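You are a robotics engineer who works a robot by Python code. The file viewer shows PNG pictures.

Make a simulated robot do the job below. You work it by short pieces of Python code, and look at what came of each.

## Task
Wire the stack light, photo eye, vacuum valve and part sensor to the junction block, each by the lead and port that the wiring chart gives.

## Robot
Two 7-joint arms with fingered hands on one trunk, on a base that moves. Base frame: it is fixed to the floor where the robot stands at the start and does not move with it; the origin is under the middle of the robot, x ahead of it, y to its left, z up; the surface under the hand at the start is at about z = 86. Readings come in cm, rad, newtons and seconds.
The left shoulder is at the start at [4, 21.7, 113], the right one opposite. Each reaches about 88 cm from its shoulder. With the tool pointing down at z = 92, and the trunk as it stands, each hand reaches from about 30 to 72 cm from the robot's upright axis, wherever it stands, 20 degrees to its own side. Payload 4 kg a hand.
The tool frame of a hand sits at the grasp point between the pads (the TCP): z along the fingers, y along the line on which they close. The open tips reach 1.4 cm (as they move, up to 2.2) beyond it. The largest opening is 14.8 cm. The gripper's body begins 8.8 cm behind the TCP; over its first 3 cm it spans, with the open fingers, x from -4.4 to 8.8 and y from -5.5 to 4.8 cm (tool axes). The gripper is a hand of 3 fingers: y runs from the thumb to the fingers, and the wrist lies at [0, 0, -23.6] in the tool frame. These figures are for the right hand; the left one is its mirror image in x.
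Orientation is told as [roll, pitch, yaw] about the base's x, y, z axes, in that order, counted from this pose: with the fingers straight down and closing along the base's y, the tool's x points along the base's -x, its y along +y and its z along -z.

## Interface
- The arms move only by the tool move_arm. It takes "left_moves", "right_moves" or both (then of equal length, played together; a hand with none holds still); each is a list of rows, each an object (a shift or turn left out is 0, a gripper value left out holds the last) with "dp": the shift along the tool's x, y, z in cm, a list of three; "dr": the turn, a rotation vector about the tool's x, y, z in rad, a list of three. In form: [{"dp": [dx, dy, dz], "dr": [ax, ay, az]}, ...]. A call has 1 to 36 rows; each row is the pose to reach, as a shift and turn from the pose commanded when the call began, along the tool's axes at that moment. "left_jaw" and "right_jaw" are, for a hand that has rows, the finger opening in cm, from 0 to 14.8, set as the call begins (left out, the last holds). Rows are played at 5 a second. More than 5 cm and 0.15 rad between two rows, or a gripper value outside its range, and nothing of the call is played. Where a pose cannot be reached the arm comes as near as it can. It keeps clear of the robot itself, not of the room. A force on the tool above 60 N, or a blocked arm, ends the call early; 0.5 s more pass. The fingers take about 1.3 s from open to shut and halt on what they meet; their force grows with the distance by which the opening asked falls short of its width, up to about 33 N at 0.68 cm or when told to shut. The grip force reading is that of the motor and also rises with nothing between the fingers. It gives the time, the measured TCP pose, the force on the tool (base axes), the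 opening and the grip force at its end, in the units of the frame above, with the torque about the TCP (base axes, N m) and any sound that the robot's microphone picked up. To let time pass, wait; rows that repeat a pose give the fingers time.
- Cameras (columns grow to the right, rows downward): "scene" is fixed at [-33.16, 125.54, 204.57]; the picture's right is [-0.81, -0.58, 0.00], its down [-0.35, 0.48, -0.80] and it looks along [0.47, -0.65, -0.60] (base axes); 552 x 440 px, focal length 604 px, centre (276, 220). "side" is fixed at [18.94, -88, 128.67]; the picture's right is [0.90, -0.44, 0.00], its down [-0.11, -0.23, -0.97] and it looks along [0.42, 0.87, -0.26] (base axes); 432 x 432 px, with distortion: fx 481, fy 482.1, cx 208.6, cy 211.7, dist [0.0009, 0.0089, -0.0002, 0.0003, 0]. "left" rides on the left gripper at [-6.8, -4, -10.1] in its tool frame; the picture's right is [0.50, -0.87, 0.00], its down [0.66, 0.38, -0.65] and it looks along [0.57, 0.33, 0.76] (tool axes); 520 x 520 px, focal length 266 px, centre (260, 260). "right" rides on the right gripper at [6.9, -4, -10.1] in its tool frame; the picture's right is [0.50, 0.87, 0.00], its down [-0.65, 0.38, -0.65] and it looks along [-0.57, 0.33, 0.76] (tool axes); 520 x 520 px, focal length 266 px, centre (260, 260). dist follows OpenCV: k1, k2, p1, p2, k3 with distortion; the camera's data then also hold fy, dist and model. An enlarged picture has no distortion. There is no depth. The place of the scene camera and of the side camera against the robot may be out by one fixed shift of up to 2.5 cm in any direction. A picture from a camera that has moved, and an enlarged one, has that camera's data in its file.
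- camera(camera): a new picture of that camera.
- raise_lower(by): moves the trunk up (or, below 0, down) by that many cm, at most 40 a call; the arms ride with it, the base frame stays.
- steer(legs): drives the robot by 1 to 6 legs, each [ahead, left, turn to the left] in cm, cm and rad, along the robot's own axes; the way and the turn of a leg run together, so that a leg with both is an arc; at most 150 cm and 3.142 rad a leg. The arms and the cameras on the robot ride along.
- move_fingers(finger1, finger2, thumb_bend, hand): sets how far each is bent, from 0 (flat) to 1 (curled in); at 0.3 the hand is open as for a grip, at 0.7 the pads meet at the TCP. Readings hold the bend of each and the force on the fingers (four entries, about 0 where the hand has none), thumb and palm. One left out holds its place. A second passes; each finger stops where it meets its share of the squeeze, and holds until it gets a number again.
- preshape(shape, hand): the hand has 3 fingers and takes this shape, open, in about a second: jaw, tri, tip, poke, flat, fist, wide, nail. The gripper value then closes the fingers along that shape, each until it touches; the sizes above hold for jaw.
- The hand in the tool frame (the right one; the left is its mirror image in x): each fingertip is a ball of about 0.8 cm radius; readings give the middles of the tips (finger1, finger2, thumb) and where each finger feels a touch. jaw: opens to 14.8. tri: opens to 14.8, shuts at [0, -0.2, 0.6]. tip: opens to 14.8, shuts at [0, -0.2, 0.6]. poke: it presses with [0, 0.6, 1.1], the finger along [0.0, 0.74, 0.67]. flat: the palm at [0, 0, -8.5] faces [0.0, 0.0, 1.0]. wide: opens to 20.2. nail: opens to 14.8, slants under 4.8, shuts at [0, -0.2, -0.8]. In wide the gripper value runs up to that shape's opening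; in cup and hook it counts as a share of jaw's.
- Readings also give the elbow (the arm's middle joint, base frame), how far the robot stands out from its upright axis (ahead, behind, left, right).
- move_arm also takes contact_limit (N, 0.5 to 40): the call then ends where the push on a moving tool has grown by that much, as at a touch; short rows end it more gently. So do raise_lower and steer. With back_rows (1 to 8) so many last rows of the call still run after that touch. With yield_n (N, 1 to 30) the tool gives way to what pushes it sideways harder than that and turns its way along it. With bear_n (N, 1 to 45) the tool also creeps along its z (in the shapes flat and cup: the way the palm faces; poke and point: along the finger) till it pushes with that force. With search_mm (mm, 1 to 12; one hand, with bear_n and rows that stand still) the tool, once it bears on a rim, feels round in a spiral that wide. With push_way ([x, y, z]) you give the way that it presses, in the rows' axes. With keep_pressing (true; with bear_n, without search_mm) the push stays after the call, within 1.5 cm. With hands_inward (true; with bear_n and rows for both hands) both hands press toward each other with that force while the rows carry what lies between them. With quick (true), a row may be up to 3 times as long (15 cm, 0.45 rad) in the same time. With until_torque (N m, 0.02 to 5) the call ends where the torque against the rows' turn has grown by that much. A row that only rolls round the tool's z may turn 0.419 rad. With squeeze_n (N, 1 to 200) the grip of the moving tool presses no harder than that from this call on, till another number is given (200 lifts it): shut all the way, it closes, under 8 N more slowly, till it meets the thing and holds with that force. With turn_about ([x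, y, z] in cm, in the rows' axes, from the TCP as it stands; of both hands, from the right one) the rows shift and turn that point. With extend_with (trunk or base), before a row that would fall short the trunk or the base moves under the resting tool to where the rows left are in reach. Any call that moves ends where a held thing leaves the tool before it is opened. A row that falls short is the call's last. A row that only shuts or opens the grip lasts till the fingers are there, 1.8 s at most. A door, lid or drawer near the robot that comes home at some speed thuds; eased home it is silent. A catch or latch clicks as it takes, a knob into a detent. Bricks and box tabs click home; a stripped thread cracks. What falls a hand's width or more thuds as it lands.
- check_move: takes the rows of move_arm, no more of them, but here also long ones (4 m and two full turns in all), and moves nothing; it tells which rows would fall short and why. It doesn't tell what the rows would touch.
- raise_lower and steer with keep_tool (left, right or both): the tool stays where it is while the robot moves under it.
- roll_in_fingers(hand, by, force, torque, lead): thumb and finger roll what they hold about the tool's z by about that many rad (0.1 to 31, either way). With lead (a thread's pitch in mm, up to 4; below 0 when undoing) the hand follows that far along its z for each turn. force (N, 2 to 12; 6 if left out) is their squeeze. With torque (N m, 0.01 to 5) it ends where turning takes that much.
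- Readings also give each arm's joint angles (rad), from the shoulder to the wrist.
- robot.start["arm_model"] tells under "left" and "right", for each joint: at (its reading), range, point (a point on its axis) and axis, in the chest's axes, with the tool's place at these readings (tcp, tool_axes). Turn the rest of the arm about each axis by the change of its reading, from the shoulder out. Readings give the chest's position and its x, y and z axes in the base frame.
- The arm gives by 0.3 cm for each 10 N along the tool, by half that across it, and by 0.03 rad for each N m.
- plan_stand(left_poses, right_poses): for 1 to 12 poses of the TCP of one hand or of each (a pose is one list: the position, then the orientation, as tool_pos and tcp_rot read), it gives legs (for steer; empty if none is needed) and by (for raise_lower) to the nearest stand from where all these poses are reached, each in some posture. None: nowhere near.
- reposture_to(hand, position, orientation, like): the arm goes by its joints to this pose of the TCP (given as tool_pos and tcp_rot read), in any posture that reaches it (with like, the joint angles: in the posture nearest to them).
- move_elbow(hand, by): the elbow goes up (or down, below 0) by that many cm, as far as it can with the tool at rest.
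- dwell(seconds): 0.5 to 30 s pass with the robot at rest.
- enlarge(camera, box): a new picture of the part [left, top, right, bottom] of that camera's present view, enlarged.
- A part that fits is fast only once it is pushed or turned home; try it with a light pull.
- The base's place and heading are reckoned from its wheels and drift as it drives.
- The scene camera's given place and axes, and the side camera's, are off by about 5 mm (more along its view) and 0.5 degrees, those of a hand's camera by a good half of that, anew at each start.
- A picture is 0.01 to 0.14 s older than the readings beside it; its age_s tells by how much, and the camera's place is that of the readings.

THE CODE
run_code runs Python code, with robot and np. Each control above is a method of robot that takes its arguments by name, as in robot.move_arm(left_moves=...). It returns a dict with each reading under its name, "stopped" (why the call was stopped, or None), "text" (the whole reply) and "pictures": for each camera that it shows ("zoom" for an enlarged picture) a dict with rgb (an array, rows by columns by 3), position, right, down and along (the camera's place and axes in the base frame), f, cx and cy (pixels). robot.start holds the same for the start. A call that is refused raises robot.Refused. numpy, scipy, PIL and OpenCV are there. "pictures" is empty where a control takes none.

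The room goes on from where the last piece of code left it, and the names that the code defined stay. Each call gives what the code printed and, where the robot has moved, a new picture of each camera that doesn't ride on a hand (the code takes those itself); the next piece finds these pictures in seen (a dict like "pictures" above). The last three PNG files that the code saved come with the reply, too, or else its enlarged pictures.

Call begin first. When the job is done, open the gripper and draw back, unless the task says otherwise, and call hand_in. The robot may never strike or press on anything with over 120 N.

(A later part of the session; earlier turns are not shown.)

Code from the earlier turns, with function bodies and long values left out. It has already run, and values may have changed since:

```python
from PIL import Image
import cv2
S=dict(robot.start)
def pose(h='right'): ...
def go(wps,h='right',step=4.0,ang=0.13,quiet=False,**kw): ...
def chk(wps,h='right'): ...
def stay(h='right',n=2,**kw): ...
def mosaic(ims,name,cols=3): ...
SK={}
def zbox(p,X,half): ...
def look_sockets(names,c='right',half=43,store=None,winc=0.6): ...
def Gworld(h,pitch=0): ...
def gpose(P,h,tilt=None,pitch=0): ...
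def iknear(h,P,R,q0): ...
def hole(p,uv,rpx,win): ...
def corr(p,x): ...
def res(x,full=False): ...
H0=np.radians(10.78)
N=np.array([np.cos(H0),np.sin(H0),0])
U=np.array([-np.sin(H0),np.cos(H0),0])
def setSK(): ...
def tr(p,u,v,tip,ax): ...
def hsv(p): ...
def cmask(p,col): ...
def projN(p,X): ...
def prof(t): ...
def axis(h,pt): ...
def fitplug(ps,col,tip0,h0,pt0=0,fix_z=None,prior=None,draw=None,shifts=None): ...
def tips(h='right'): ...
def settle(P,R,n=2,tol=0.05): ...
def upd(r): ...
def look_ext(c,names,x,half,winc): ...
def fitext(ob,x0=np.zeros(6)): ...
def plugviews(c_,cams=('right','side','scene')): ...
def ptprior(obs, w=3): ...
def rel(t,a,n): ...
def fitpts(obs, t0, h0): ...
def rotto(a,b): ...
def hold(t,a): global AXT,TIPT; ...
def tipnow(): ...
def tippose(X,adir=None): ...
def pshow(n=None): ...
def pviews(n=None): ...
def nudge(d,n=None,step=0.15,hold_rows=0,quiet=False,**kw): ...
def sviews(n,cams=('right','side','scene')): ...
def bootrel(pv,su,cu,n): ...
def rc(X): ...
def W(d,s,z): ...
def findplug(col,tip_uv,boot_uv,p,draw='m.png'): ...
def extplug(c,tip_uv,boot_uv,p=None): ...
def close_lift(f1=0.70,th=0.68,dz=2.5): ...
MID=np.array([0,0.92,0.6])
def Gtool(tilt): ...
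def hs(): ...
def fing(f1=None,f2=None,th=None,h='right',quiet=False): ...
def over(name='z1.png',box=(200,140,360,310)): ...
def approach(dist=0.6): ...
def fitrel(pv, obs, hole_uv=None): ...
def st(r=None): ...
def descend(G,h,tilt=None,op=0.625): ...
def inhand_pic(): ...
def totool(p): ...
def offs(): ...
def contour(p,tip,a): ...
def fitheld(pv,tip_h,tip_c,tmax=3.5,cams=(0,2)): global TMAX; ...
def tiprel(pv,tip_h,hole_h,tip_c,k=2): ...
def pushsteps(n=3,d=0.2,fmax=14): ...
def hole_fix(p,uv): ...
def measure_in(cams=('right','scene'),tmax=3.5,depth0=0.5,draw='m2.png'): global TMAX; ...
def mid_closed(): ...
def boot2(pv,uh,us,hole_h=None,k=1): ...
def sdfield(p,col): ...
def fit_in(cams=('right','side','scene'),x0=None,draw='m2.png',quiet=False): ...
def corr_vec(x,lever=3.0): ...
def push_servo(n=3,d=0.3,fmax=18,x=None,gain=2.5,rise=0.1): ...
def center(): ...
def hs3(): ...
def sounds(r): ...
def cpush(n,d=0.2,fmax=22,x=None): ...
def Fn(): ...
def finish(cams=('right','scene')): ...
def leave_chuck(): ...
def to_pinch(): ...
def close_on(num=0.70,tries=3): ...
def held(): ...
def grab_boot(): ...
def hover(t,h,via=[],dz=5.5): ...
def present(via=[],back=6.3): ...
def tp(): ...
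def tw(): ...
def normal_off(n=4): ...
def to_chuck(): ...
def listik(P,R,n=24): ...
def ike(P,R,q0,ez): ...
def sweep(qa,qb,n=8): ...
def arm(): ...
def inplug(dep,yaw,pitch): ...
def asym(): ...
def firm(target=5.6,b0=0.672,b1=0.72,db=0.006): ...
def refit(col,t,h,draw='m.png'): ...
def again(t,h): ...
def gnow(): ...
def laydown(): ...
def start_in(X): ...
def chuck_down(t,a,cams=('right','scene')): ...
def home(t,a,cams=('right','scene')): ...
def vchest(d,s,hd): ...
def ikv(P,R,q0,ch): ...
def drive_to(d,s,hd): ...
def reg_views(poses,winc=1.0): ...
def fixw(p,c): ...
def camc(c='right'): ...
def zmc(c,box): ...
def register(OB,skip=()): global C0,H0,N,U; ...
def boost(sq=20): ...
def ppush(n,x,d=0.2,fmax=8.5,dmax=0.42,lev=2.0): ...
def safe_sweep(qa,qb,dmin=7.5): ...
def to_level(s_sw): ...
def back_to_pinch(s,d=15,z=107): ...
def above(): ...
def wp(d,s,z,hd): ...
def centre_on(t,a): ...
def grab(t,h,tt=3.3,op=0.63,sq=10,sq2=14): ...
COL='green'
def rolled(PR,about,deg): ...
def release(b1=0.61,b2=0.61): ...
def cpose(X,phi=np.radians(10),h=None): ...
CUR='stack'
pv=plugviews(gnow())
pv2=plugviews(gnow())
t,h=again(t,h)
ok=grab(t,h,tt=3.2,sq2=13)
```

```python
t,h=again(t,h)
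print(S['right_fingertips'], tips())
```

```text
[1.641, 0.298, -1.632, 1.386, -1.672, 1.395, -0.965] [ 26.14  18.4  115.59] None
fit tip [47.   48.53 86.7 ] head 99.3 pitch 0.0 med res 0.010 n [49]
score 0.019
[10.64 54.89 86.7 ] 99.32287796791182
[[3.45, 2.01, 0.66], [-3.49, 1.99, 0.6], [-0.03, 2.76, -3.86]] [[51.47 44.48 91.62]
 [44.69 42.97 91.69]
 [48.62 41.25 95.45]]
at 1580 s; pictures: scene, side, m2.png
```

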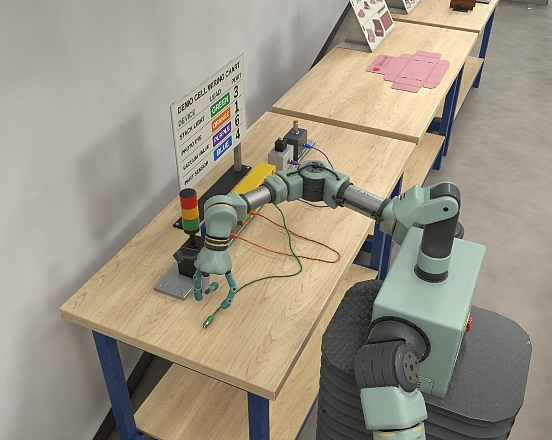

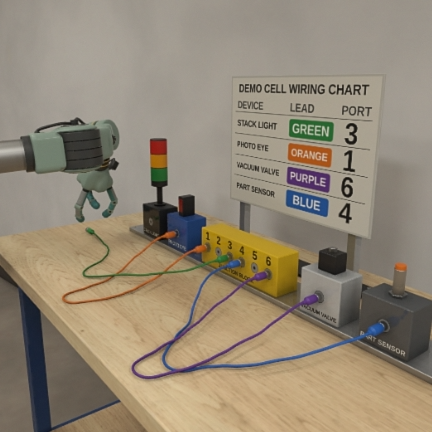

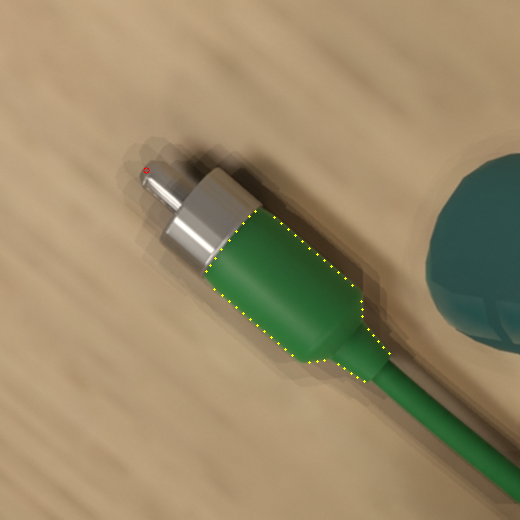

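```python
def grabA(t,h,tt=3.3,op=0.63,shift=0.0):
    stay(n=1,squeeze_n=4)
    l=axis(h+np.pi/2,0); G=t-axis(h,0)*tt+l*shift
    fing(op,op,quiet=True)
    go([gpose(G+[0,0,3],h)],quiet=True); go([gpose(G+[0,0,1.0],h)],quiet=True); stay(n=1)
    for i in range(3):
        nudge([0,0,-1.2],step=0.08,contact_limit=2.5,quiet=True); tw()
        if max(S['right_finger forces'][:2])>0.45 or tips()[:2,2].mean()<86.95: break
    T=tips()[:2]; print('lat',((T-t)@l).mean(),'along',((T-t)@axis(h,0)).mean())
    nudge(np.array([0,0,.10]),n=1,hold_rows=1,quiet=True); tw()
    pv0=plugviews(G+axis(h,0)*0.8)
    for i in range(3):
        fing(0.70,0.70,quiet=True); tw()
        if S['right_fingertips'][0][0]-S['right_fingertips'][1][0]<2.98: break
        nudge([0,0,0.04],n=1,quiet=True)
    print('asym %.2f %.2f %.2f'%asym())
    pv1=plugviews(G+axis(h,0)*0.8); mosaic([v['rgb'] for v in pv0+pv1],'m.png',3)
    return G
G=grabA(t,h,tt=3.25,shift=0.1)
```

```text
touch world z [85.97, 85.95] tip z [86.88 86.97] ff [1.4, 1.5] x [1.27, -1.43] [1.75, -1.71] [0.64, 0.64, 1.0]
lat -0.001622333049559166 along -3.4122177531111393
touch world z [86.09, 86.05] tip z [86.95 86.92] ff [1.2, 1.1] x [1.52, -1.36] [1.82, -1.8] [0.63, 0.63, 1.0]
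no touch [0.2, 0.1]
touch world z [86.85, 86.88] tip z [87.06 86.98] ff [1.1, 1.1] x [0.66, -0.65] [1.38, -1.46] [0.66, 0.66, 1.0]
asym -0.08 -0.08 -0.06
at 1592 s; pictures: scene, side, m.png
```

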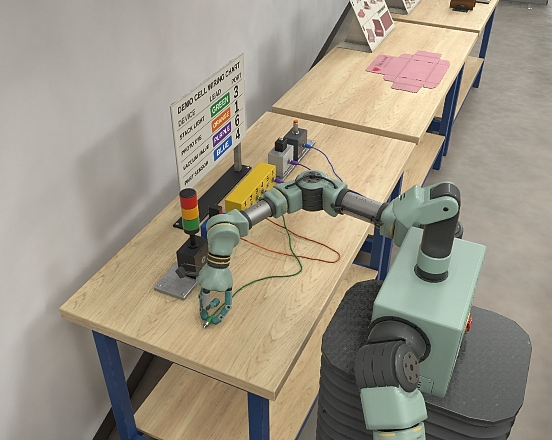

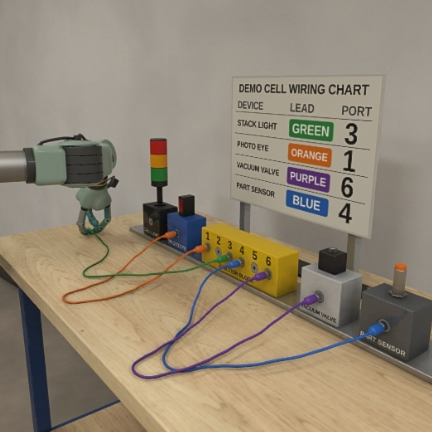

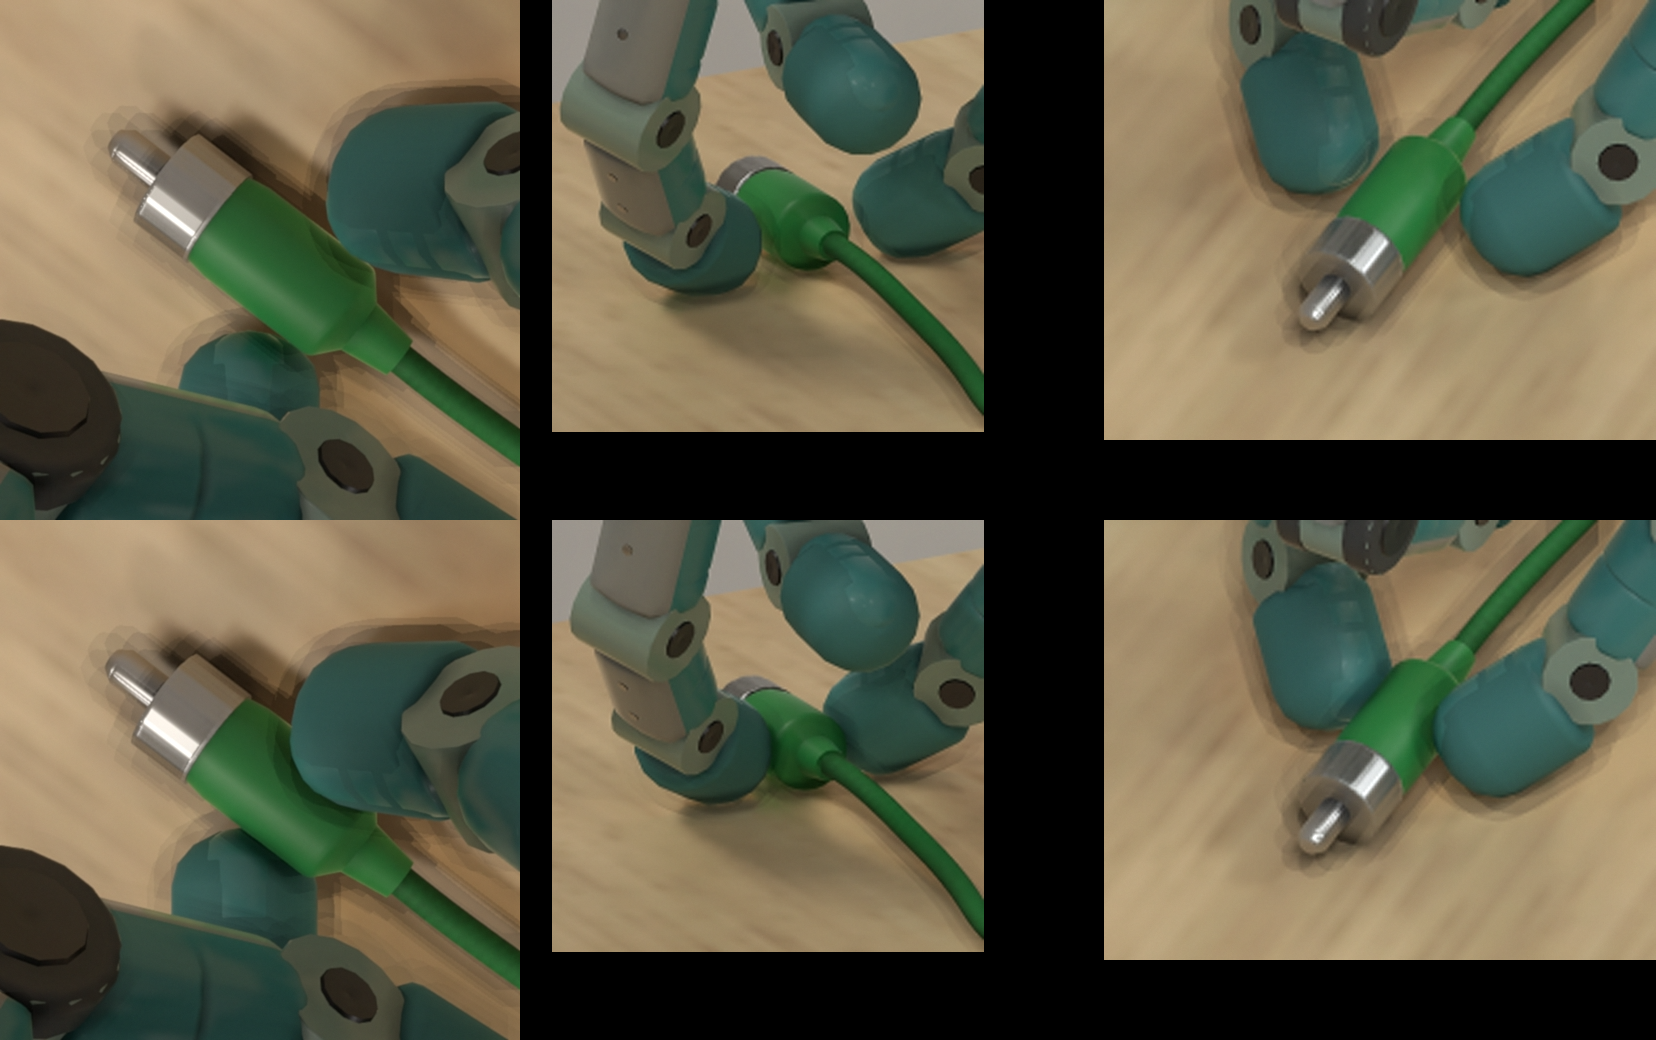

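```python
def grabB(G,h,sq=10,sq2=13):
    nudge([0,0,-1.2],step=0.08,contact_limit=6,quiet=True); tw()
    stay(n=1,squeeze_n=sq); fing(0.70,0.70,quiet=True); tw(); print('asym %.2f %.2f %.2f'%asym())
    pv1=plugviews(G+axis(h,0)*0.8)
    nudge([0,0,1.2],step=0.3,hold_rows=2,quiet=True); tw()
    if min(S['right_finger forces'][:2])>0.5:
        if np.mean(S['right_finger forces'][:2])<3: fing(0.70,0.70,quiet=True); normal_off(2)
        if np.mean(S['right_finger forces'][:2])<3.3: stay(n=1,squeeze_n=sq2); fing(0.70,0.70,quiet=True)
        normal_off(2); print('asym %.2f %.2f %.2f'%asym())
    pv2=plugviews(G+axis(h,0)*0.8+[0,0,0.6]); mosaic([v['rgb'] for v in pv1+pv2],'m.png',3)
    return held()
print(grabB(G,h))
```

```text
touch world z [86.8, 86.83] tip z [87.07 87.1 ] ff [1.6, 1.7] x [0.73, -0.62] [1.38, -1.43] [0.66, 0.66, 1.0]
touch world z [86.66, 86.74] tip z [86.98 87.05] ff [3.3, 3.3] x [0.79, -0.81] [1.36, -1.27] [0.66, 0.66, 1.0]
asym 0.09 0.08 0.04
touch world z [87.96, 87.93] tip z [88.08 88.09] ff [1.9, 1.8] x [0.7, -0.73] [1.35, -1.31] [0.65, 0.65, 1.0]
touch below tip [0.23 0.18] ff [2.2, 2.3] [[1.27, 0.62, 0.79], [-1.36, 0.65, 0.78]]
touch below tip [0.2  0.14] ff [4.5, 4.7] [[1.16, 0.55, 0.74], [-1.32, 0.47, 0.78]]
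asym -0.16 0.08 -0.04
True
at 1601 s; pictures: scene, side, m.png
```

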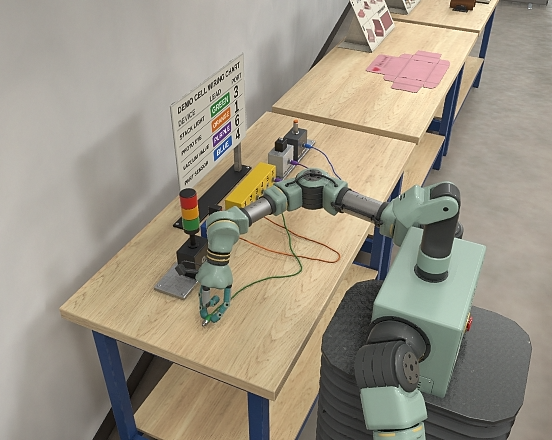

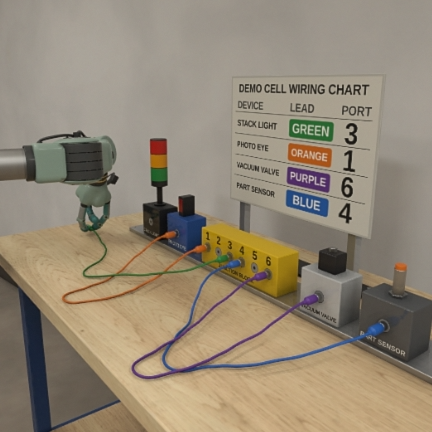

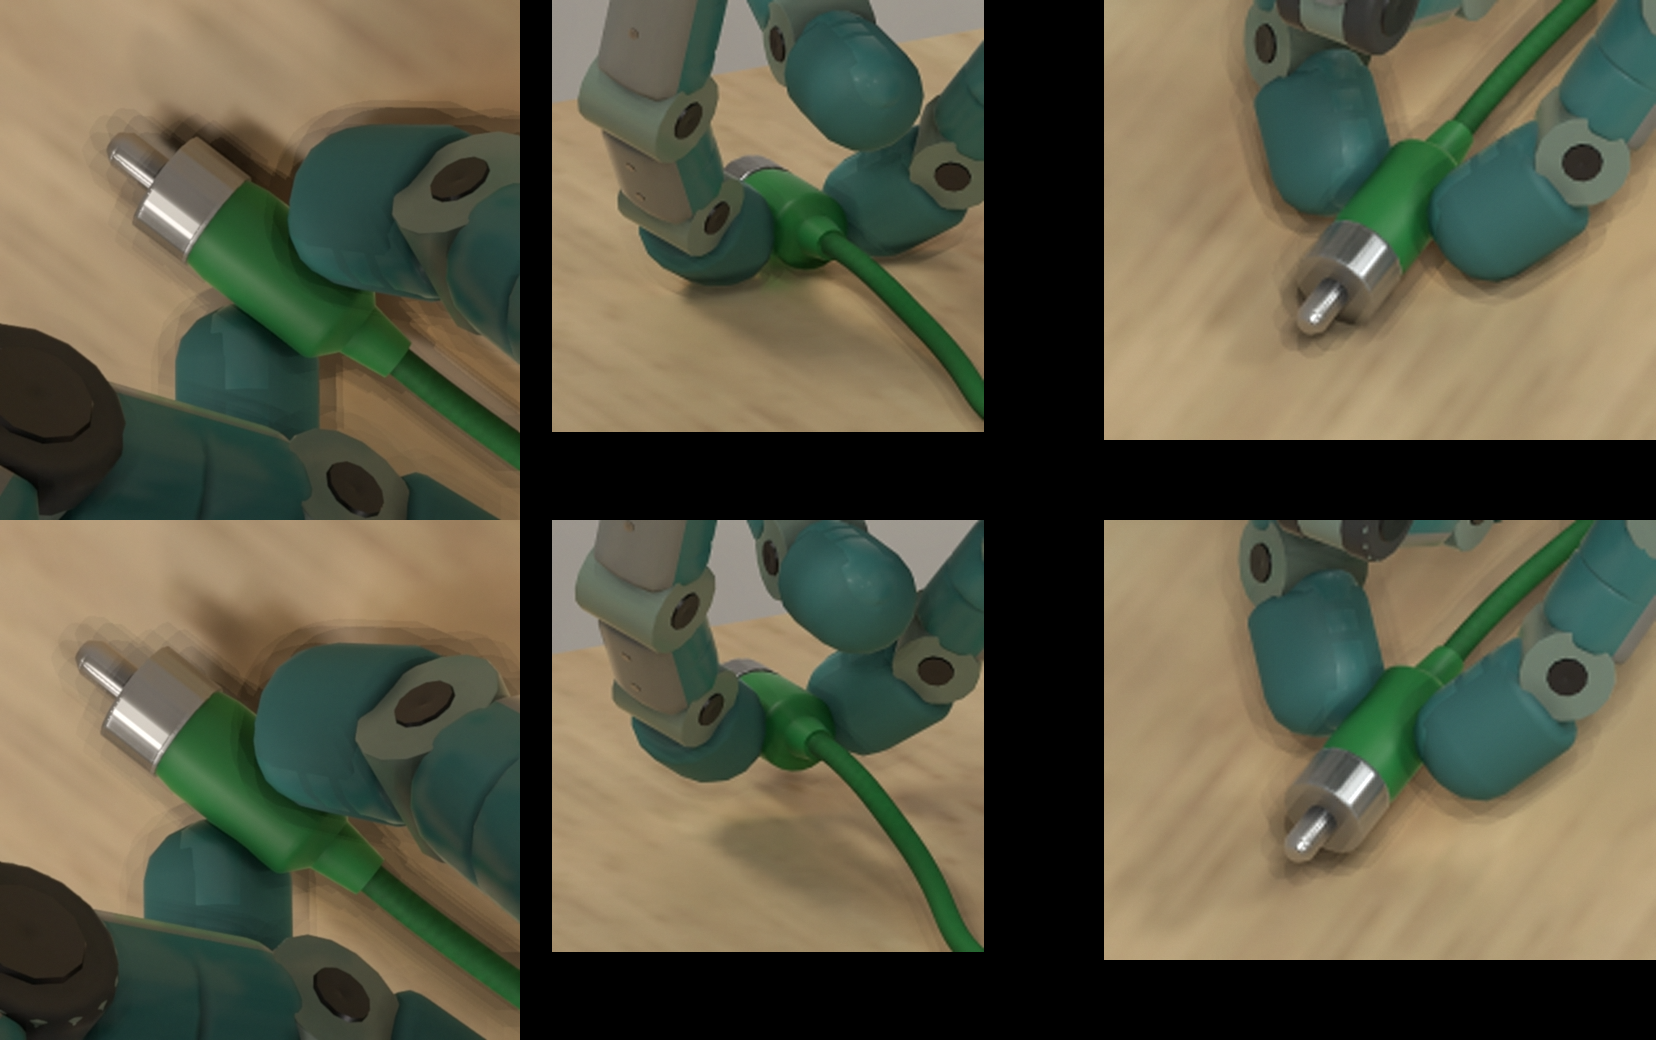

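```python
def topview(name='m.png',d0=-8,d1=42,s0=-45,s1=65,z=86.2,res=0.1):
    p=camc('scene'); pz=zmc('scene',zbox(p,W((d0+d1)/2,(s0+s1)/2,z),int(np.clip((s1-s0)*1.9,40,200))))
    ss,dd=np.meshgrid(np.arange(s1,s0,-res),np.arange(d0,d1,res))
    X=W(0,0,z)[None,:]-dd.reshape(-1,1)*N[None,:]+ss.reshape(-1,1)*U[None,:]
    uv=projN(pz,X).reshape(ss.shape+(2,)).astype(np.float32)
    im=cv2.remap(np.array(pz['rgb']).astype(np.uint8),uv[...,0]-.5,uv[...,1]-.5,cv2.INTER_LINEAR)
    for s in range(int(np.ceil(s0/10))*10,s1,10):
        x=int((s1-s)/res); cv2.line(im,(x,0),(x,im.shape[0]),(255,255,255),1); cv2.putText(im,str(s),(x+2,12),0,0.45,(0,0,0),1)
    for d in range(int(np.ceil(d0/10))*10,d1,10):
        y=int((d-d0)/res); cv2.line(im,(0,y),(im.shape[1],y),(255,255,255),1); cv2.putText(im,str(d),(2,y-2),0,0.45,(0,0,0),1)
    Image.fromarray(im).save(name)
topview(s0=-5,s1=62,res=0.08)
print(rc(gnow()),{k:np.round(rc(v),1) for k,v in SK.items()})
```

```text
[10.75 51.61 88.12] {'valve': array([  0. , -23. ,  91.5]), '6': array([  0. , -10. ,  91.5]), '5': array([ 0. , -6. , 91.5]), '4': array([ 0. , -2. , 91.5]), '3': array([-0. ,  2. , 91.5]), '2': array([-0. ,  6. , 91.5]), '1': array([-0. , 10. , 91.5]), 'eye': array([-0. , 23. , 91.5]), 'stack': array([-0. , 36. , 91.5]), 'sensor': array([ -0. , -36. ,  91.5])}
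at 1601 s; pictures: m.png
```

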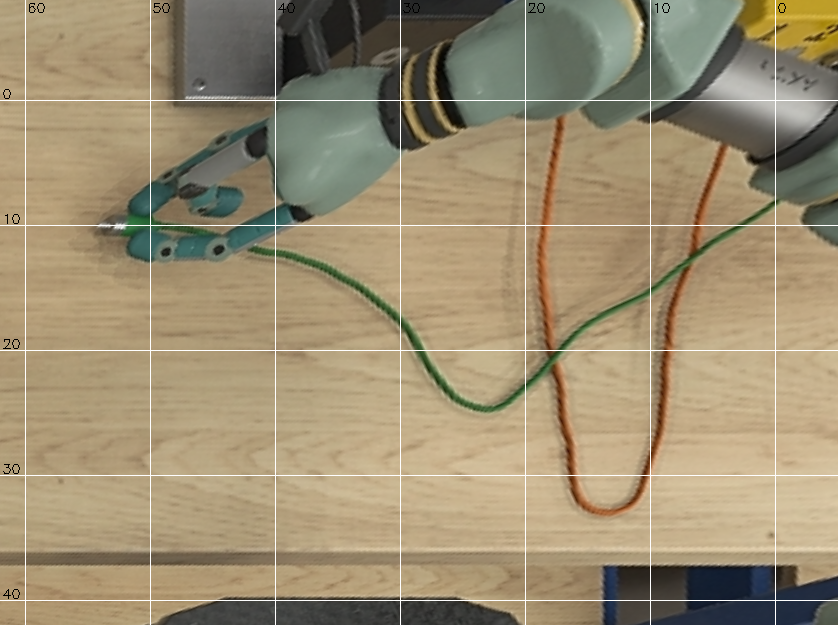

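```python
w=[wp(14,47.5,88.2,68),wp(16.5,42.5,88.5,42),wp(15,38.5,89.2,16),wp(11,36,90.5,0)]
r=chk(w)
go(w[:2],step=1,ang=0.06,quiet=True); normal_off(1); arm()
go(w[2:],step=1,ang=0.06,quiet=True); normal_off(2); arm(); print('asym %.2f %.2f %.2f'%asym())
pv=plugviews(gnow()+N*0.8); mosaic([v['rgb'] for v in pv],'m.png',3)
```

```text
every row is in reach
right fingertips at the last pose, as now bent (base frame): [[50.8, 28.8, 90.4], [50.3, 31.2, 90.4], [46.6, 29.2, 93.6]]
touch below tip [0.23 0.15] ff [4.4, 4.5] [[1.16, 0.55, 0.74], [-1.32, 0.47, 0.78]]
q [1.6, 0.572, -1.679, 2.032, -2.283, 1.386, 0.403] elbow [ 29.4   9.1 113.7] wrist [ 23.8  36.4 111. ] F [-0.5, 0.2, -0.3] None
touch below tip [0.16 0.14] ff [4.5, 4.6] [[1.16, 0.55, 0.74], [-1.32, 0.47, 0.78]]
q [1.648, 0.565, -1.672, 1.916, -2.457, 1.681, 0.887] elbow [ 29.7   9.3 115.5] wrist [ 20.7  35.8 113.2] F [-0.3, -0.4, -0.5] None
asym -0.16 0.08 -0.04
at 1609 s; pictures: scene, side, m.png
```

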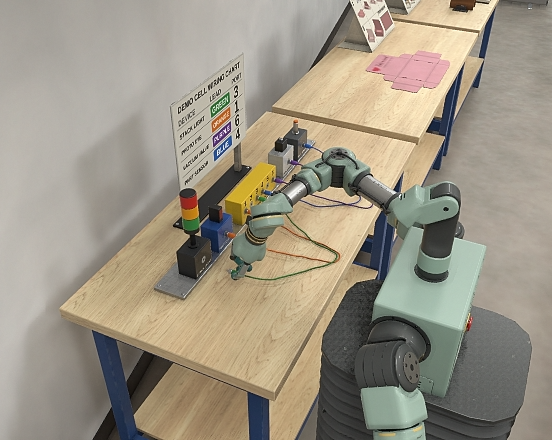

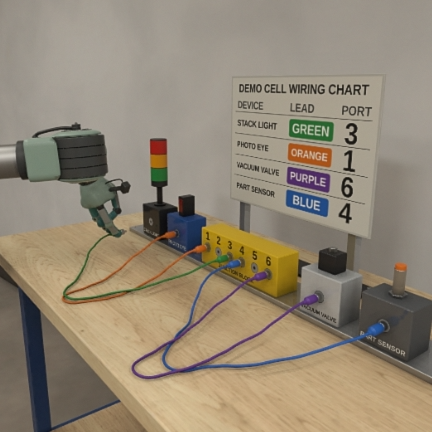

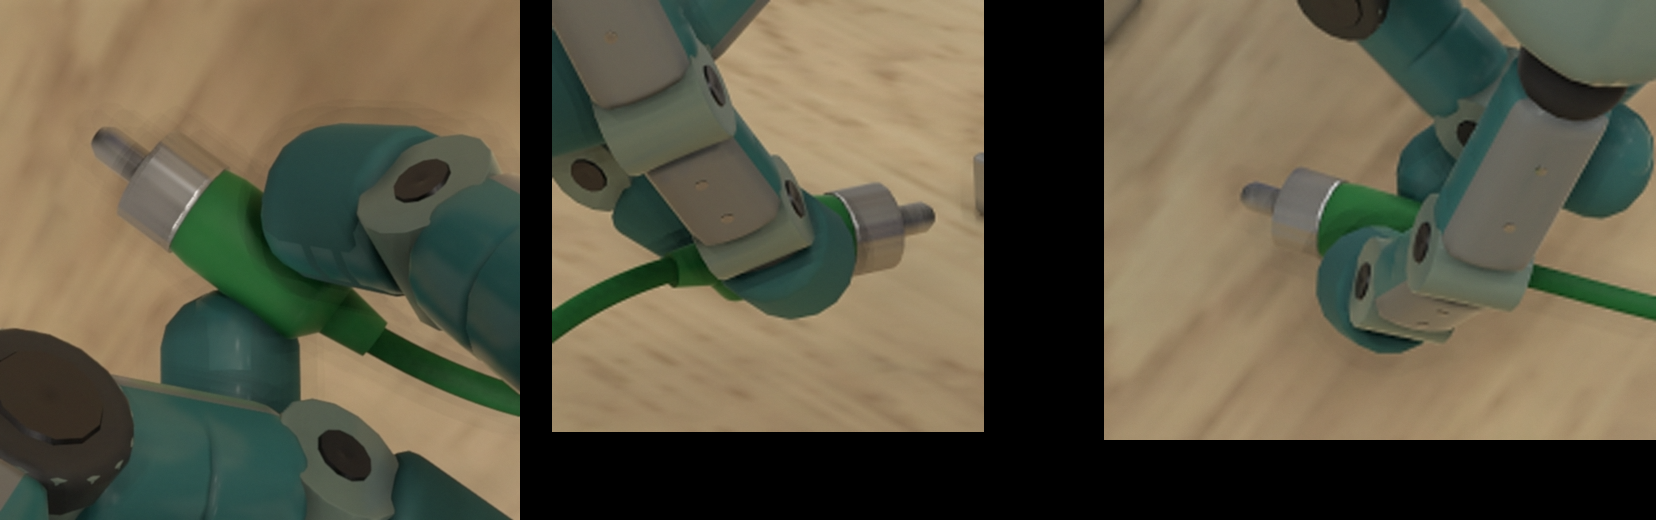

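```python
print(COL,CUR); pv=present(); arm()
```

```text
green stack
right pos [55.41, 30.81, 92.98] rot [-0.415, 0.001, 1.759] F [0.7, 0.5, -0.2] w 3.85 g 4.2 stop None t 1610.6
bend [0.66, 0.66, 1.0] tips [[1.16, 0.55, 0.74], [-1.32, 0.47, 0.78]] ff [4.5, 4.5] 0.1 touch [[0.74, 0.63, 0.9], [-0.71, 0.58, 0.84], None] F [0.17, -0.17, -0.3] z [92.06 92.06]
q [1.662, 0.51, -1.656, 1.7, -2.381, 1.639, 0.738] elbow [ 28.8  11.5 115.7] wrist [ 15.7  35.9 114.7] F [-0.7, 0.5, 1.0] None
at 1611 s; pictures: scene, side, m.png
```

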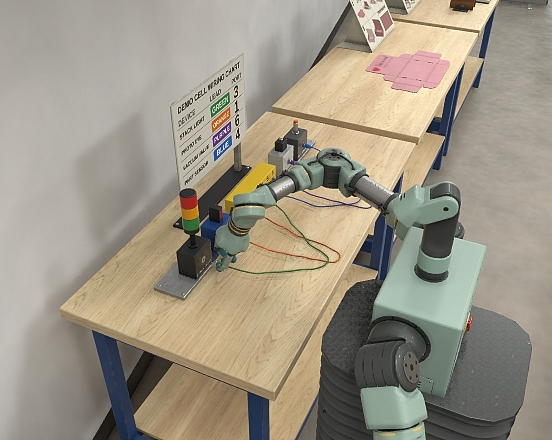

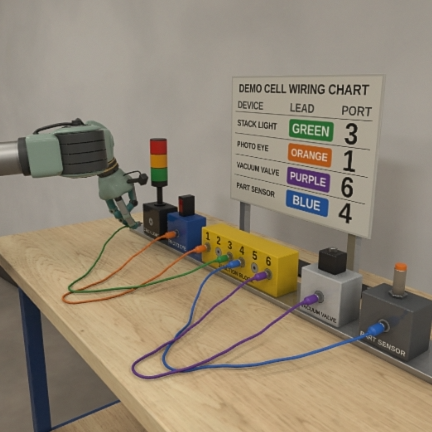

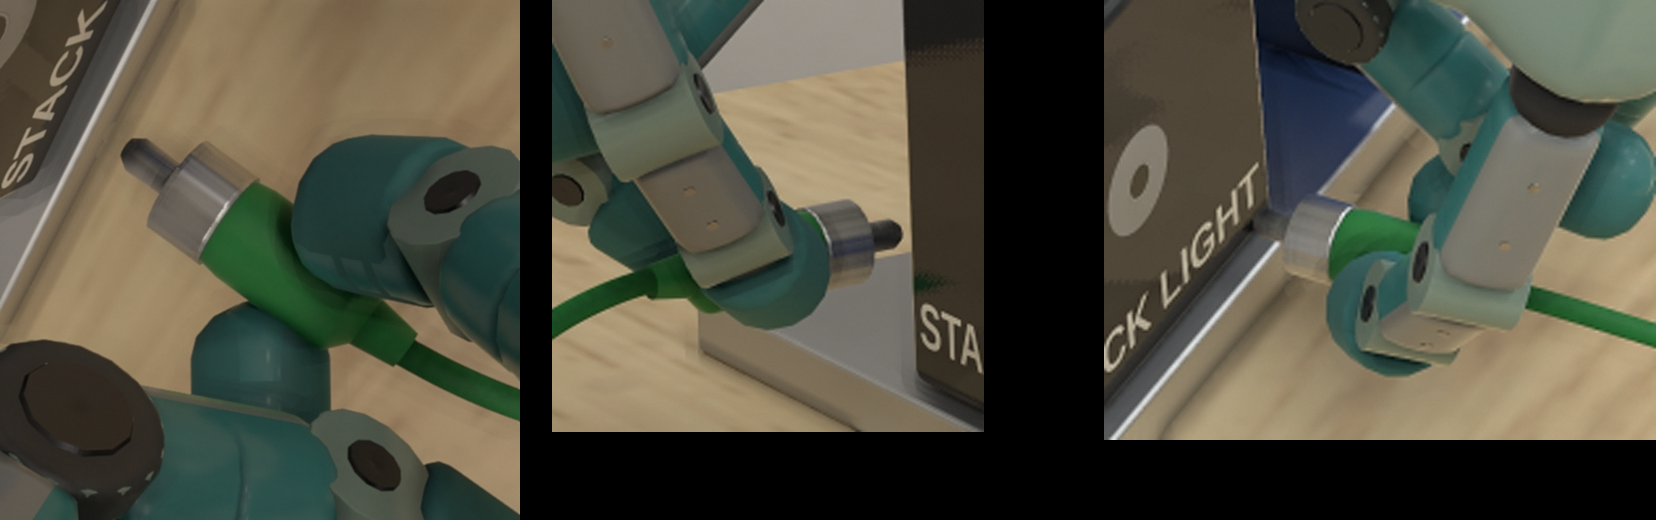

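```python
P,R=pose(); t,a=fitpts([(pv[0],0,126,146),(pv[0],4.95,406,349),(pv[1],0,351,233),(pv[1],4.95,96,284),(pv[2],0,148,221)],P+R@MID+N*3,H0); rel(t,a,CUR); hold(t,a)
```

```text
res [-0.02 -0.02 -0.02  0.   -0.04  0.    0.03  0.01  0.04  0.  ]
tip rel stack: ahead -2.43 left 0.09 up -0.00 | yaw err 1.5 pitch 0.3
in hand [-0.19 -2.33  2.66] [-0.02 -0.92  0.4 ]
at 1611 s; pictures: none, as the robot has not moved
```

```python
go([tippose(SK[CUR]-N*1.3)],step=0.5,ang=0.05,quiet=True,contact_limit=3); arm()
mosaic([zmc('side',zbox(camc('side'),SK[CUR]-N*4+[0,0,9],55))['rgb'],zmc('scene',zbox(camc('scene'),SK[CUR]-N*4+[0,0,9],55))['rgb'],camc('right')['rgb']],'m.png',3)
```

```text
q [1.662, 0.485, -1.656, 1.641, -2.375, 1.642, 0.73] elbow [ 28.5  12.2 115.8] wrist [ 14.5  36.3 114.8] F [0.4, 0.3, 0.8] None
at 1612 s; pictures: scene, side, m.png
```

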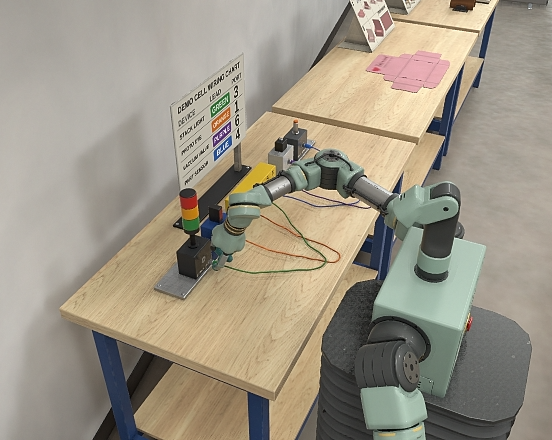

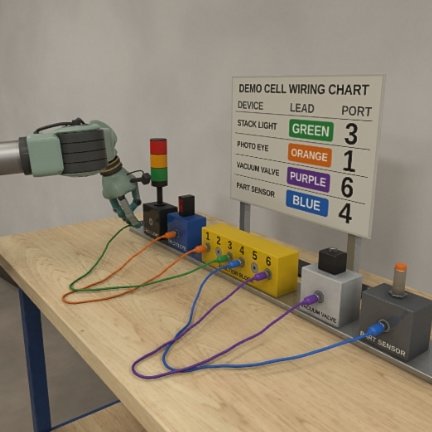

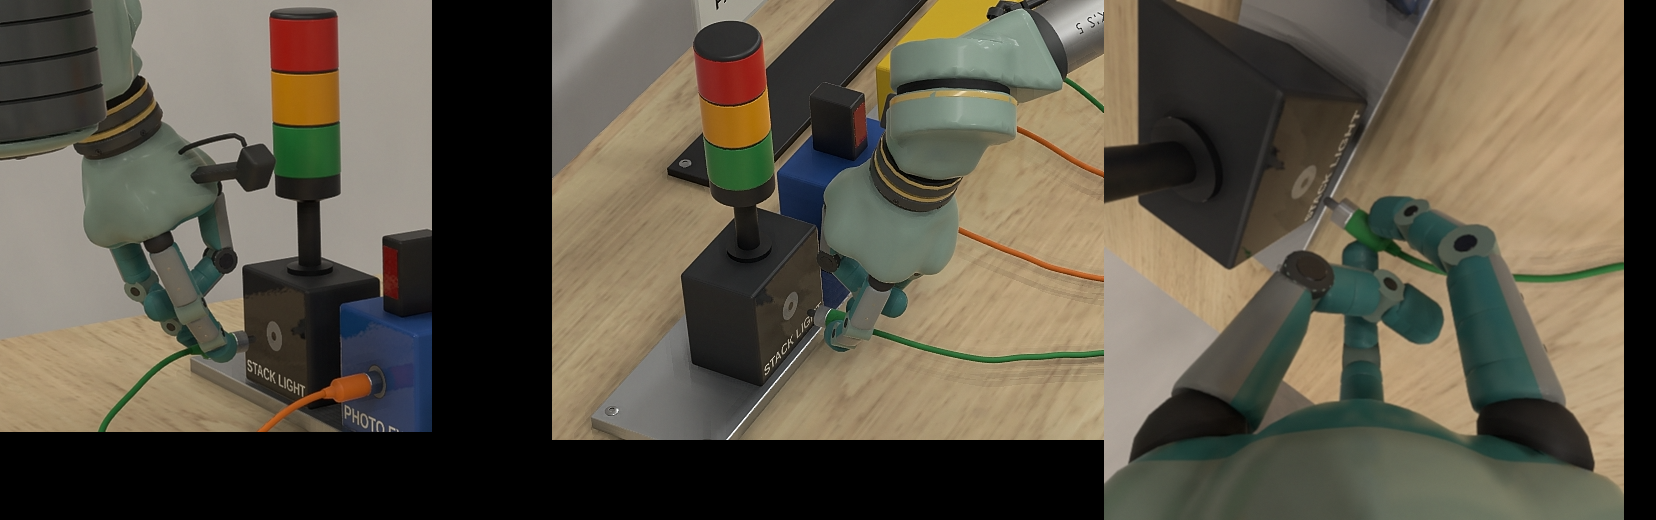

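```python
P,R=tippose(SK[CUR]-N*0.55); go([(P,R)],step=0.5,quiet=True); stay(n=2)
t,a=tipnow(); rel(t,a,CUR); hs()
pv,ims=pviews(CUR); mosaic(ims,'m.png',3)
```

```text
tip rel stack: ahead -0.52 left -0.08 up -0.03 | yaw err -0.1 pitch 0.1
bend [0.66, 0.66, 1.0] tips [[1.16, 0.55, 0.74], [-1.32, 0.47, 0.78]] ff [4.4, 4.6] 0.0 touch [[0.65, 0.55, 0.89], [-0.66, 0.59, 0.81], None] F [-0.25, 0.18, -0.37] z [92.04 92.03]
at 1614 s; pictures: scene, side, m.png
```

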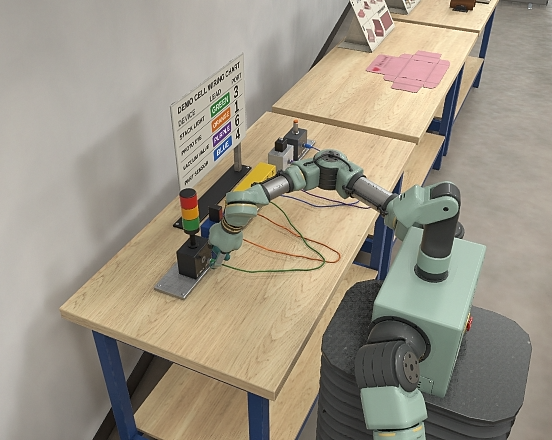

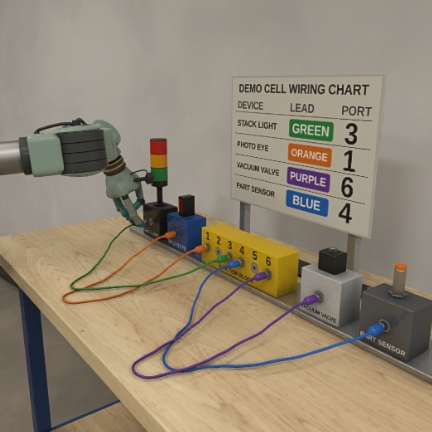

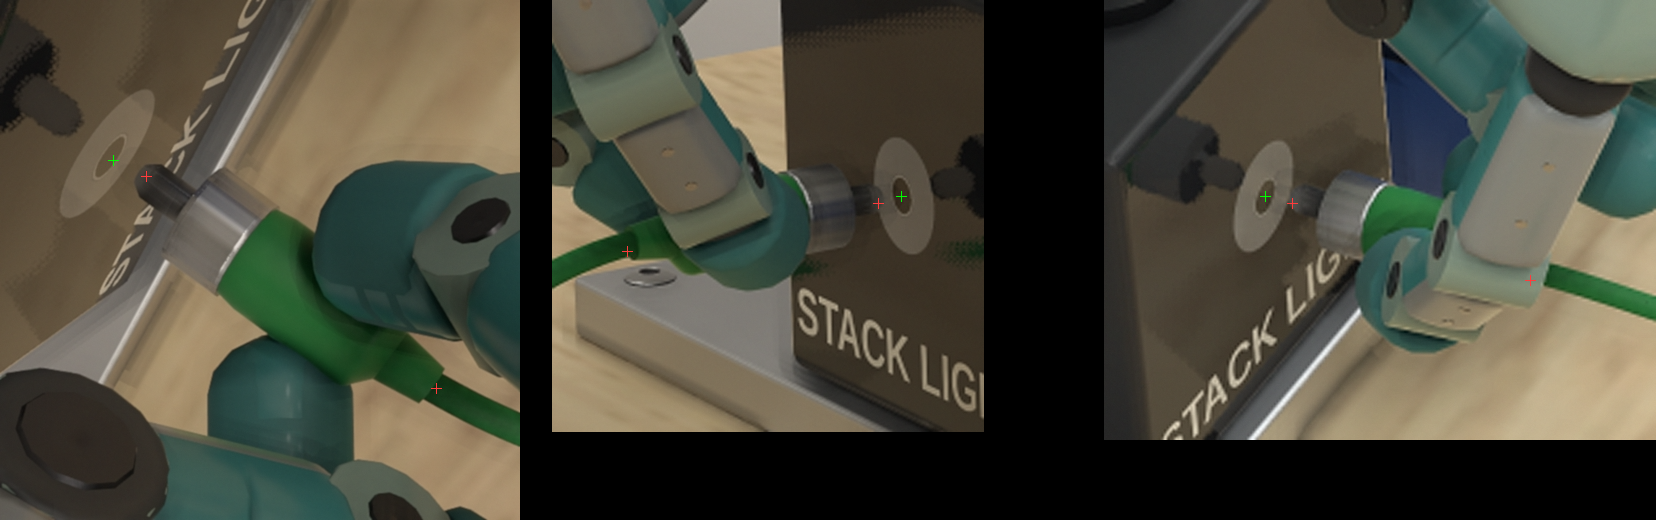

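```python
X=tiprel(pv,(143,172),(109,157),(188,199))
x,_=start_in(X); print(Fn()); hs()
```

```text
tip ahead -0.50 left -0.12 up 0.02 [0.02 0.02]
in hand [-0.14 -2.36  2.62] [-0.02 -0.92  0.4 ]
tip -0.19 -0.02 -0.08 | F n,u,z 0.6 0.6 -0.7 | fing [4.4, 4.5] [[1.16, 0.55, 0.74], [-1.32, 0.47, 0.78]] |  []
tip 0.25 0.21 0.03 | F n,u,z -0.3 -0.4 -0.3 | fing [4.4, 4.5] [[1.16, 0.55, 0.74], [-1.32, 0.47, 0.78]] |  []
tip 0.21 -0.02 0.02 | F n,u,z -2.0 -0.4 -0.0 | fing [4.9, 4.9] [[1.2, 0.64, 0.85], [-1.32, 0.54, 0.82]] |  []
touch world z [91.92, 91.9] tip z [91.92 91.98] ff [4.9, 4.9] x [0.66, -0.63] [1.2, -1.32] [0.66, 0.66, 1.0]
IN depth 0.08 yaw 0.2 pitch -1.0  (cam shift 0.06 0.04, inliers 60/135)
-2.0257286990885284
bend [0.66, 0.66, 1.0] tips [[1.2, 0.64, 0.85], [-1.32, 0.54, 0.82]] ff [4.9, 4.9] 0.0 touch [[0.66, 0.62, 0.86], [-0.63, 0.6, 0.88], None] F [-1.92, -0.75, -0.03] z [91.92 91.98]
at 1616 s; pictures: scene, side, m.png, m2.png
```

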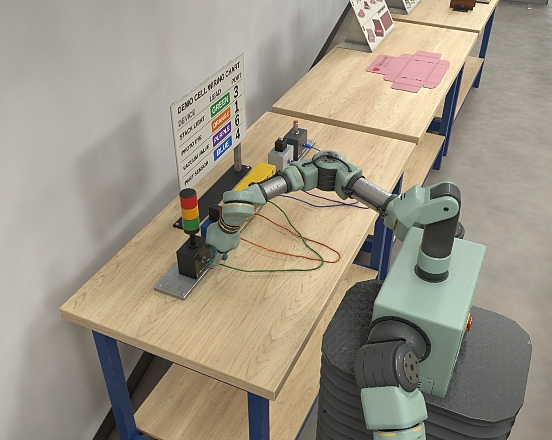

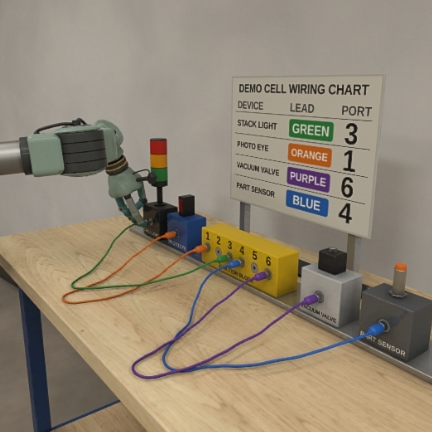

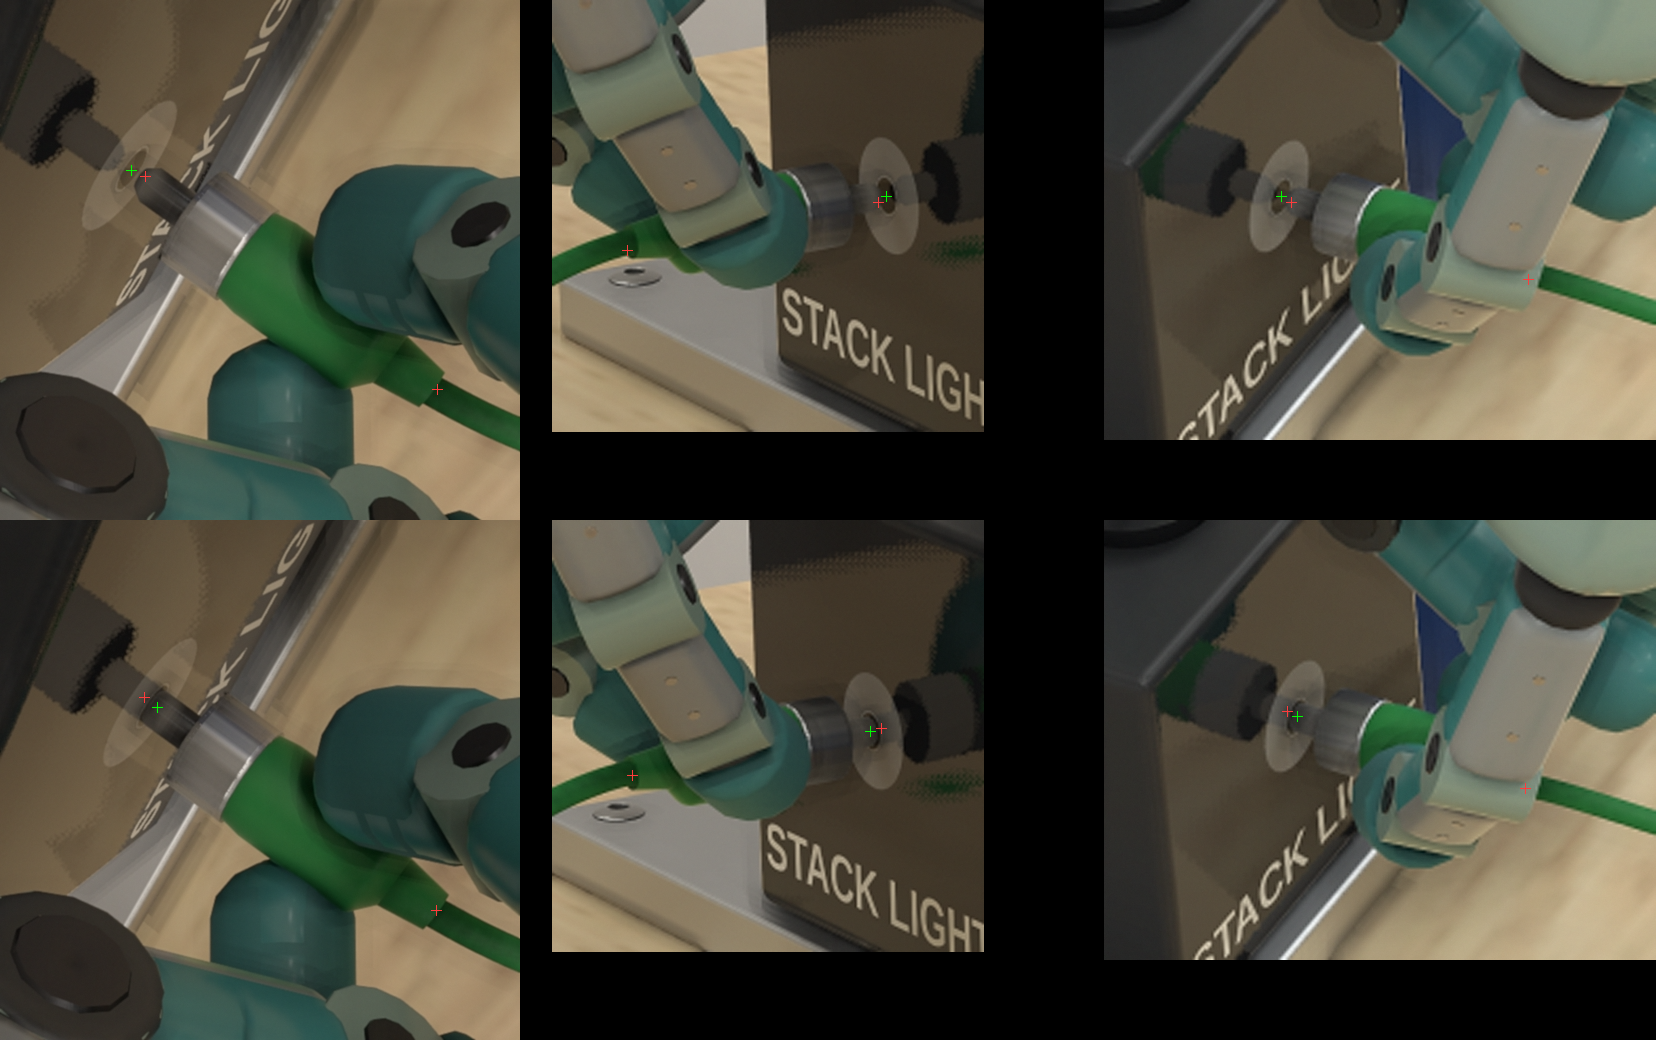

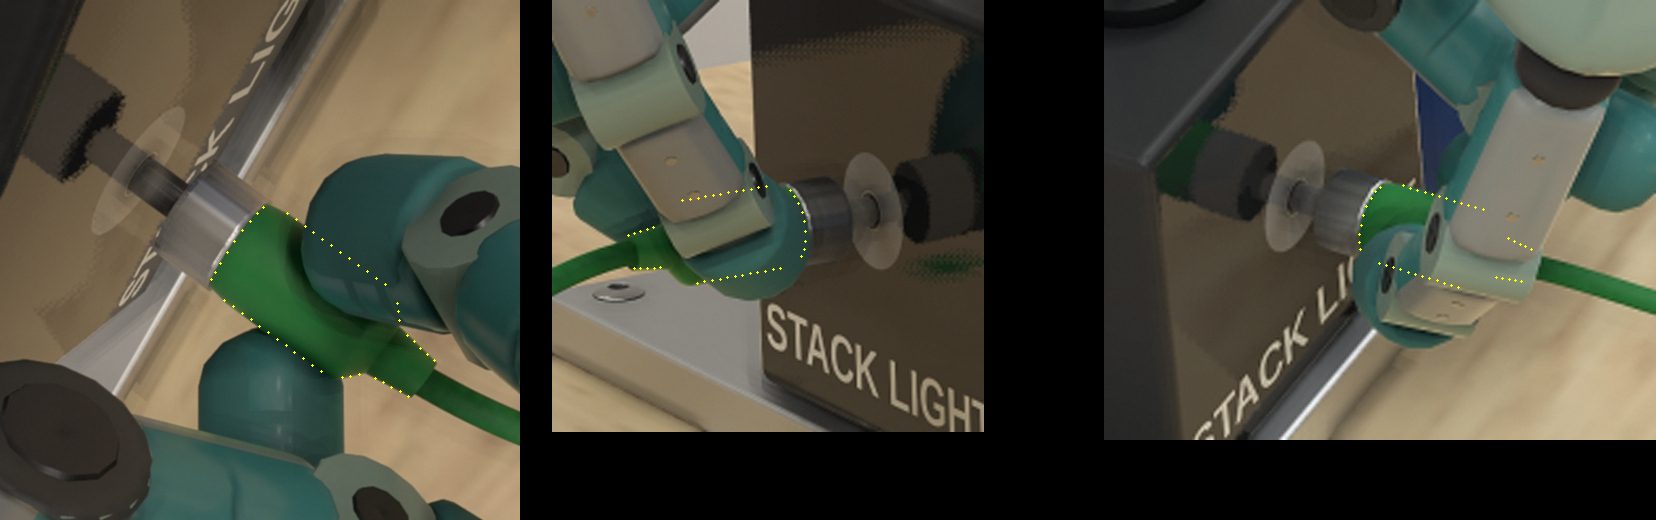

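```python
x=ppush(1,x,d=.15); x,_=boost(18)
```

```text
tip 0.29 0.08 -0.04 | F n,u,z -3.1 -0.1 0.1 | fing [5.0, 5.1] [[1.2, 0.64, 0.85], [-1.14, 0.72, 0.83]] |  []
IN depth 0.13 yaw 0.2 pitch -0.5  (cam shift 0.03 0.01, inliers 62/135)
tip 0.29 0.10 -0.06 | F n,u,z -3.4 0.1 0.5 | fing [4.9, 5.0] [[1.2, 0.64, 0.85], [-1.22, 0.59, 0.85]] |  []
touch world z [91.79, 91.76] tip z [91.84 91.85] ff [4.9, 5.0] x [0.7, -0.72] [1.2, -1.22] [0.66, 0.66, 1.0]
asym -0.02 0.05 0.00
IN depth 0.15 yaw -0.1 pitch -0.3  (cam shift 0.03 0.00, inliers 62/135)
at 1619 s; pictures: scene, side, m2.png
```

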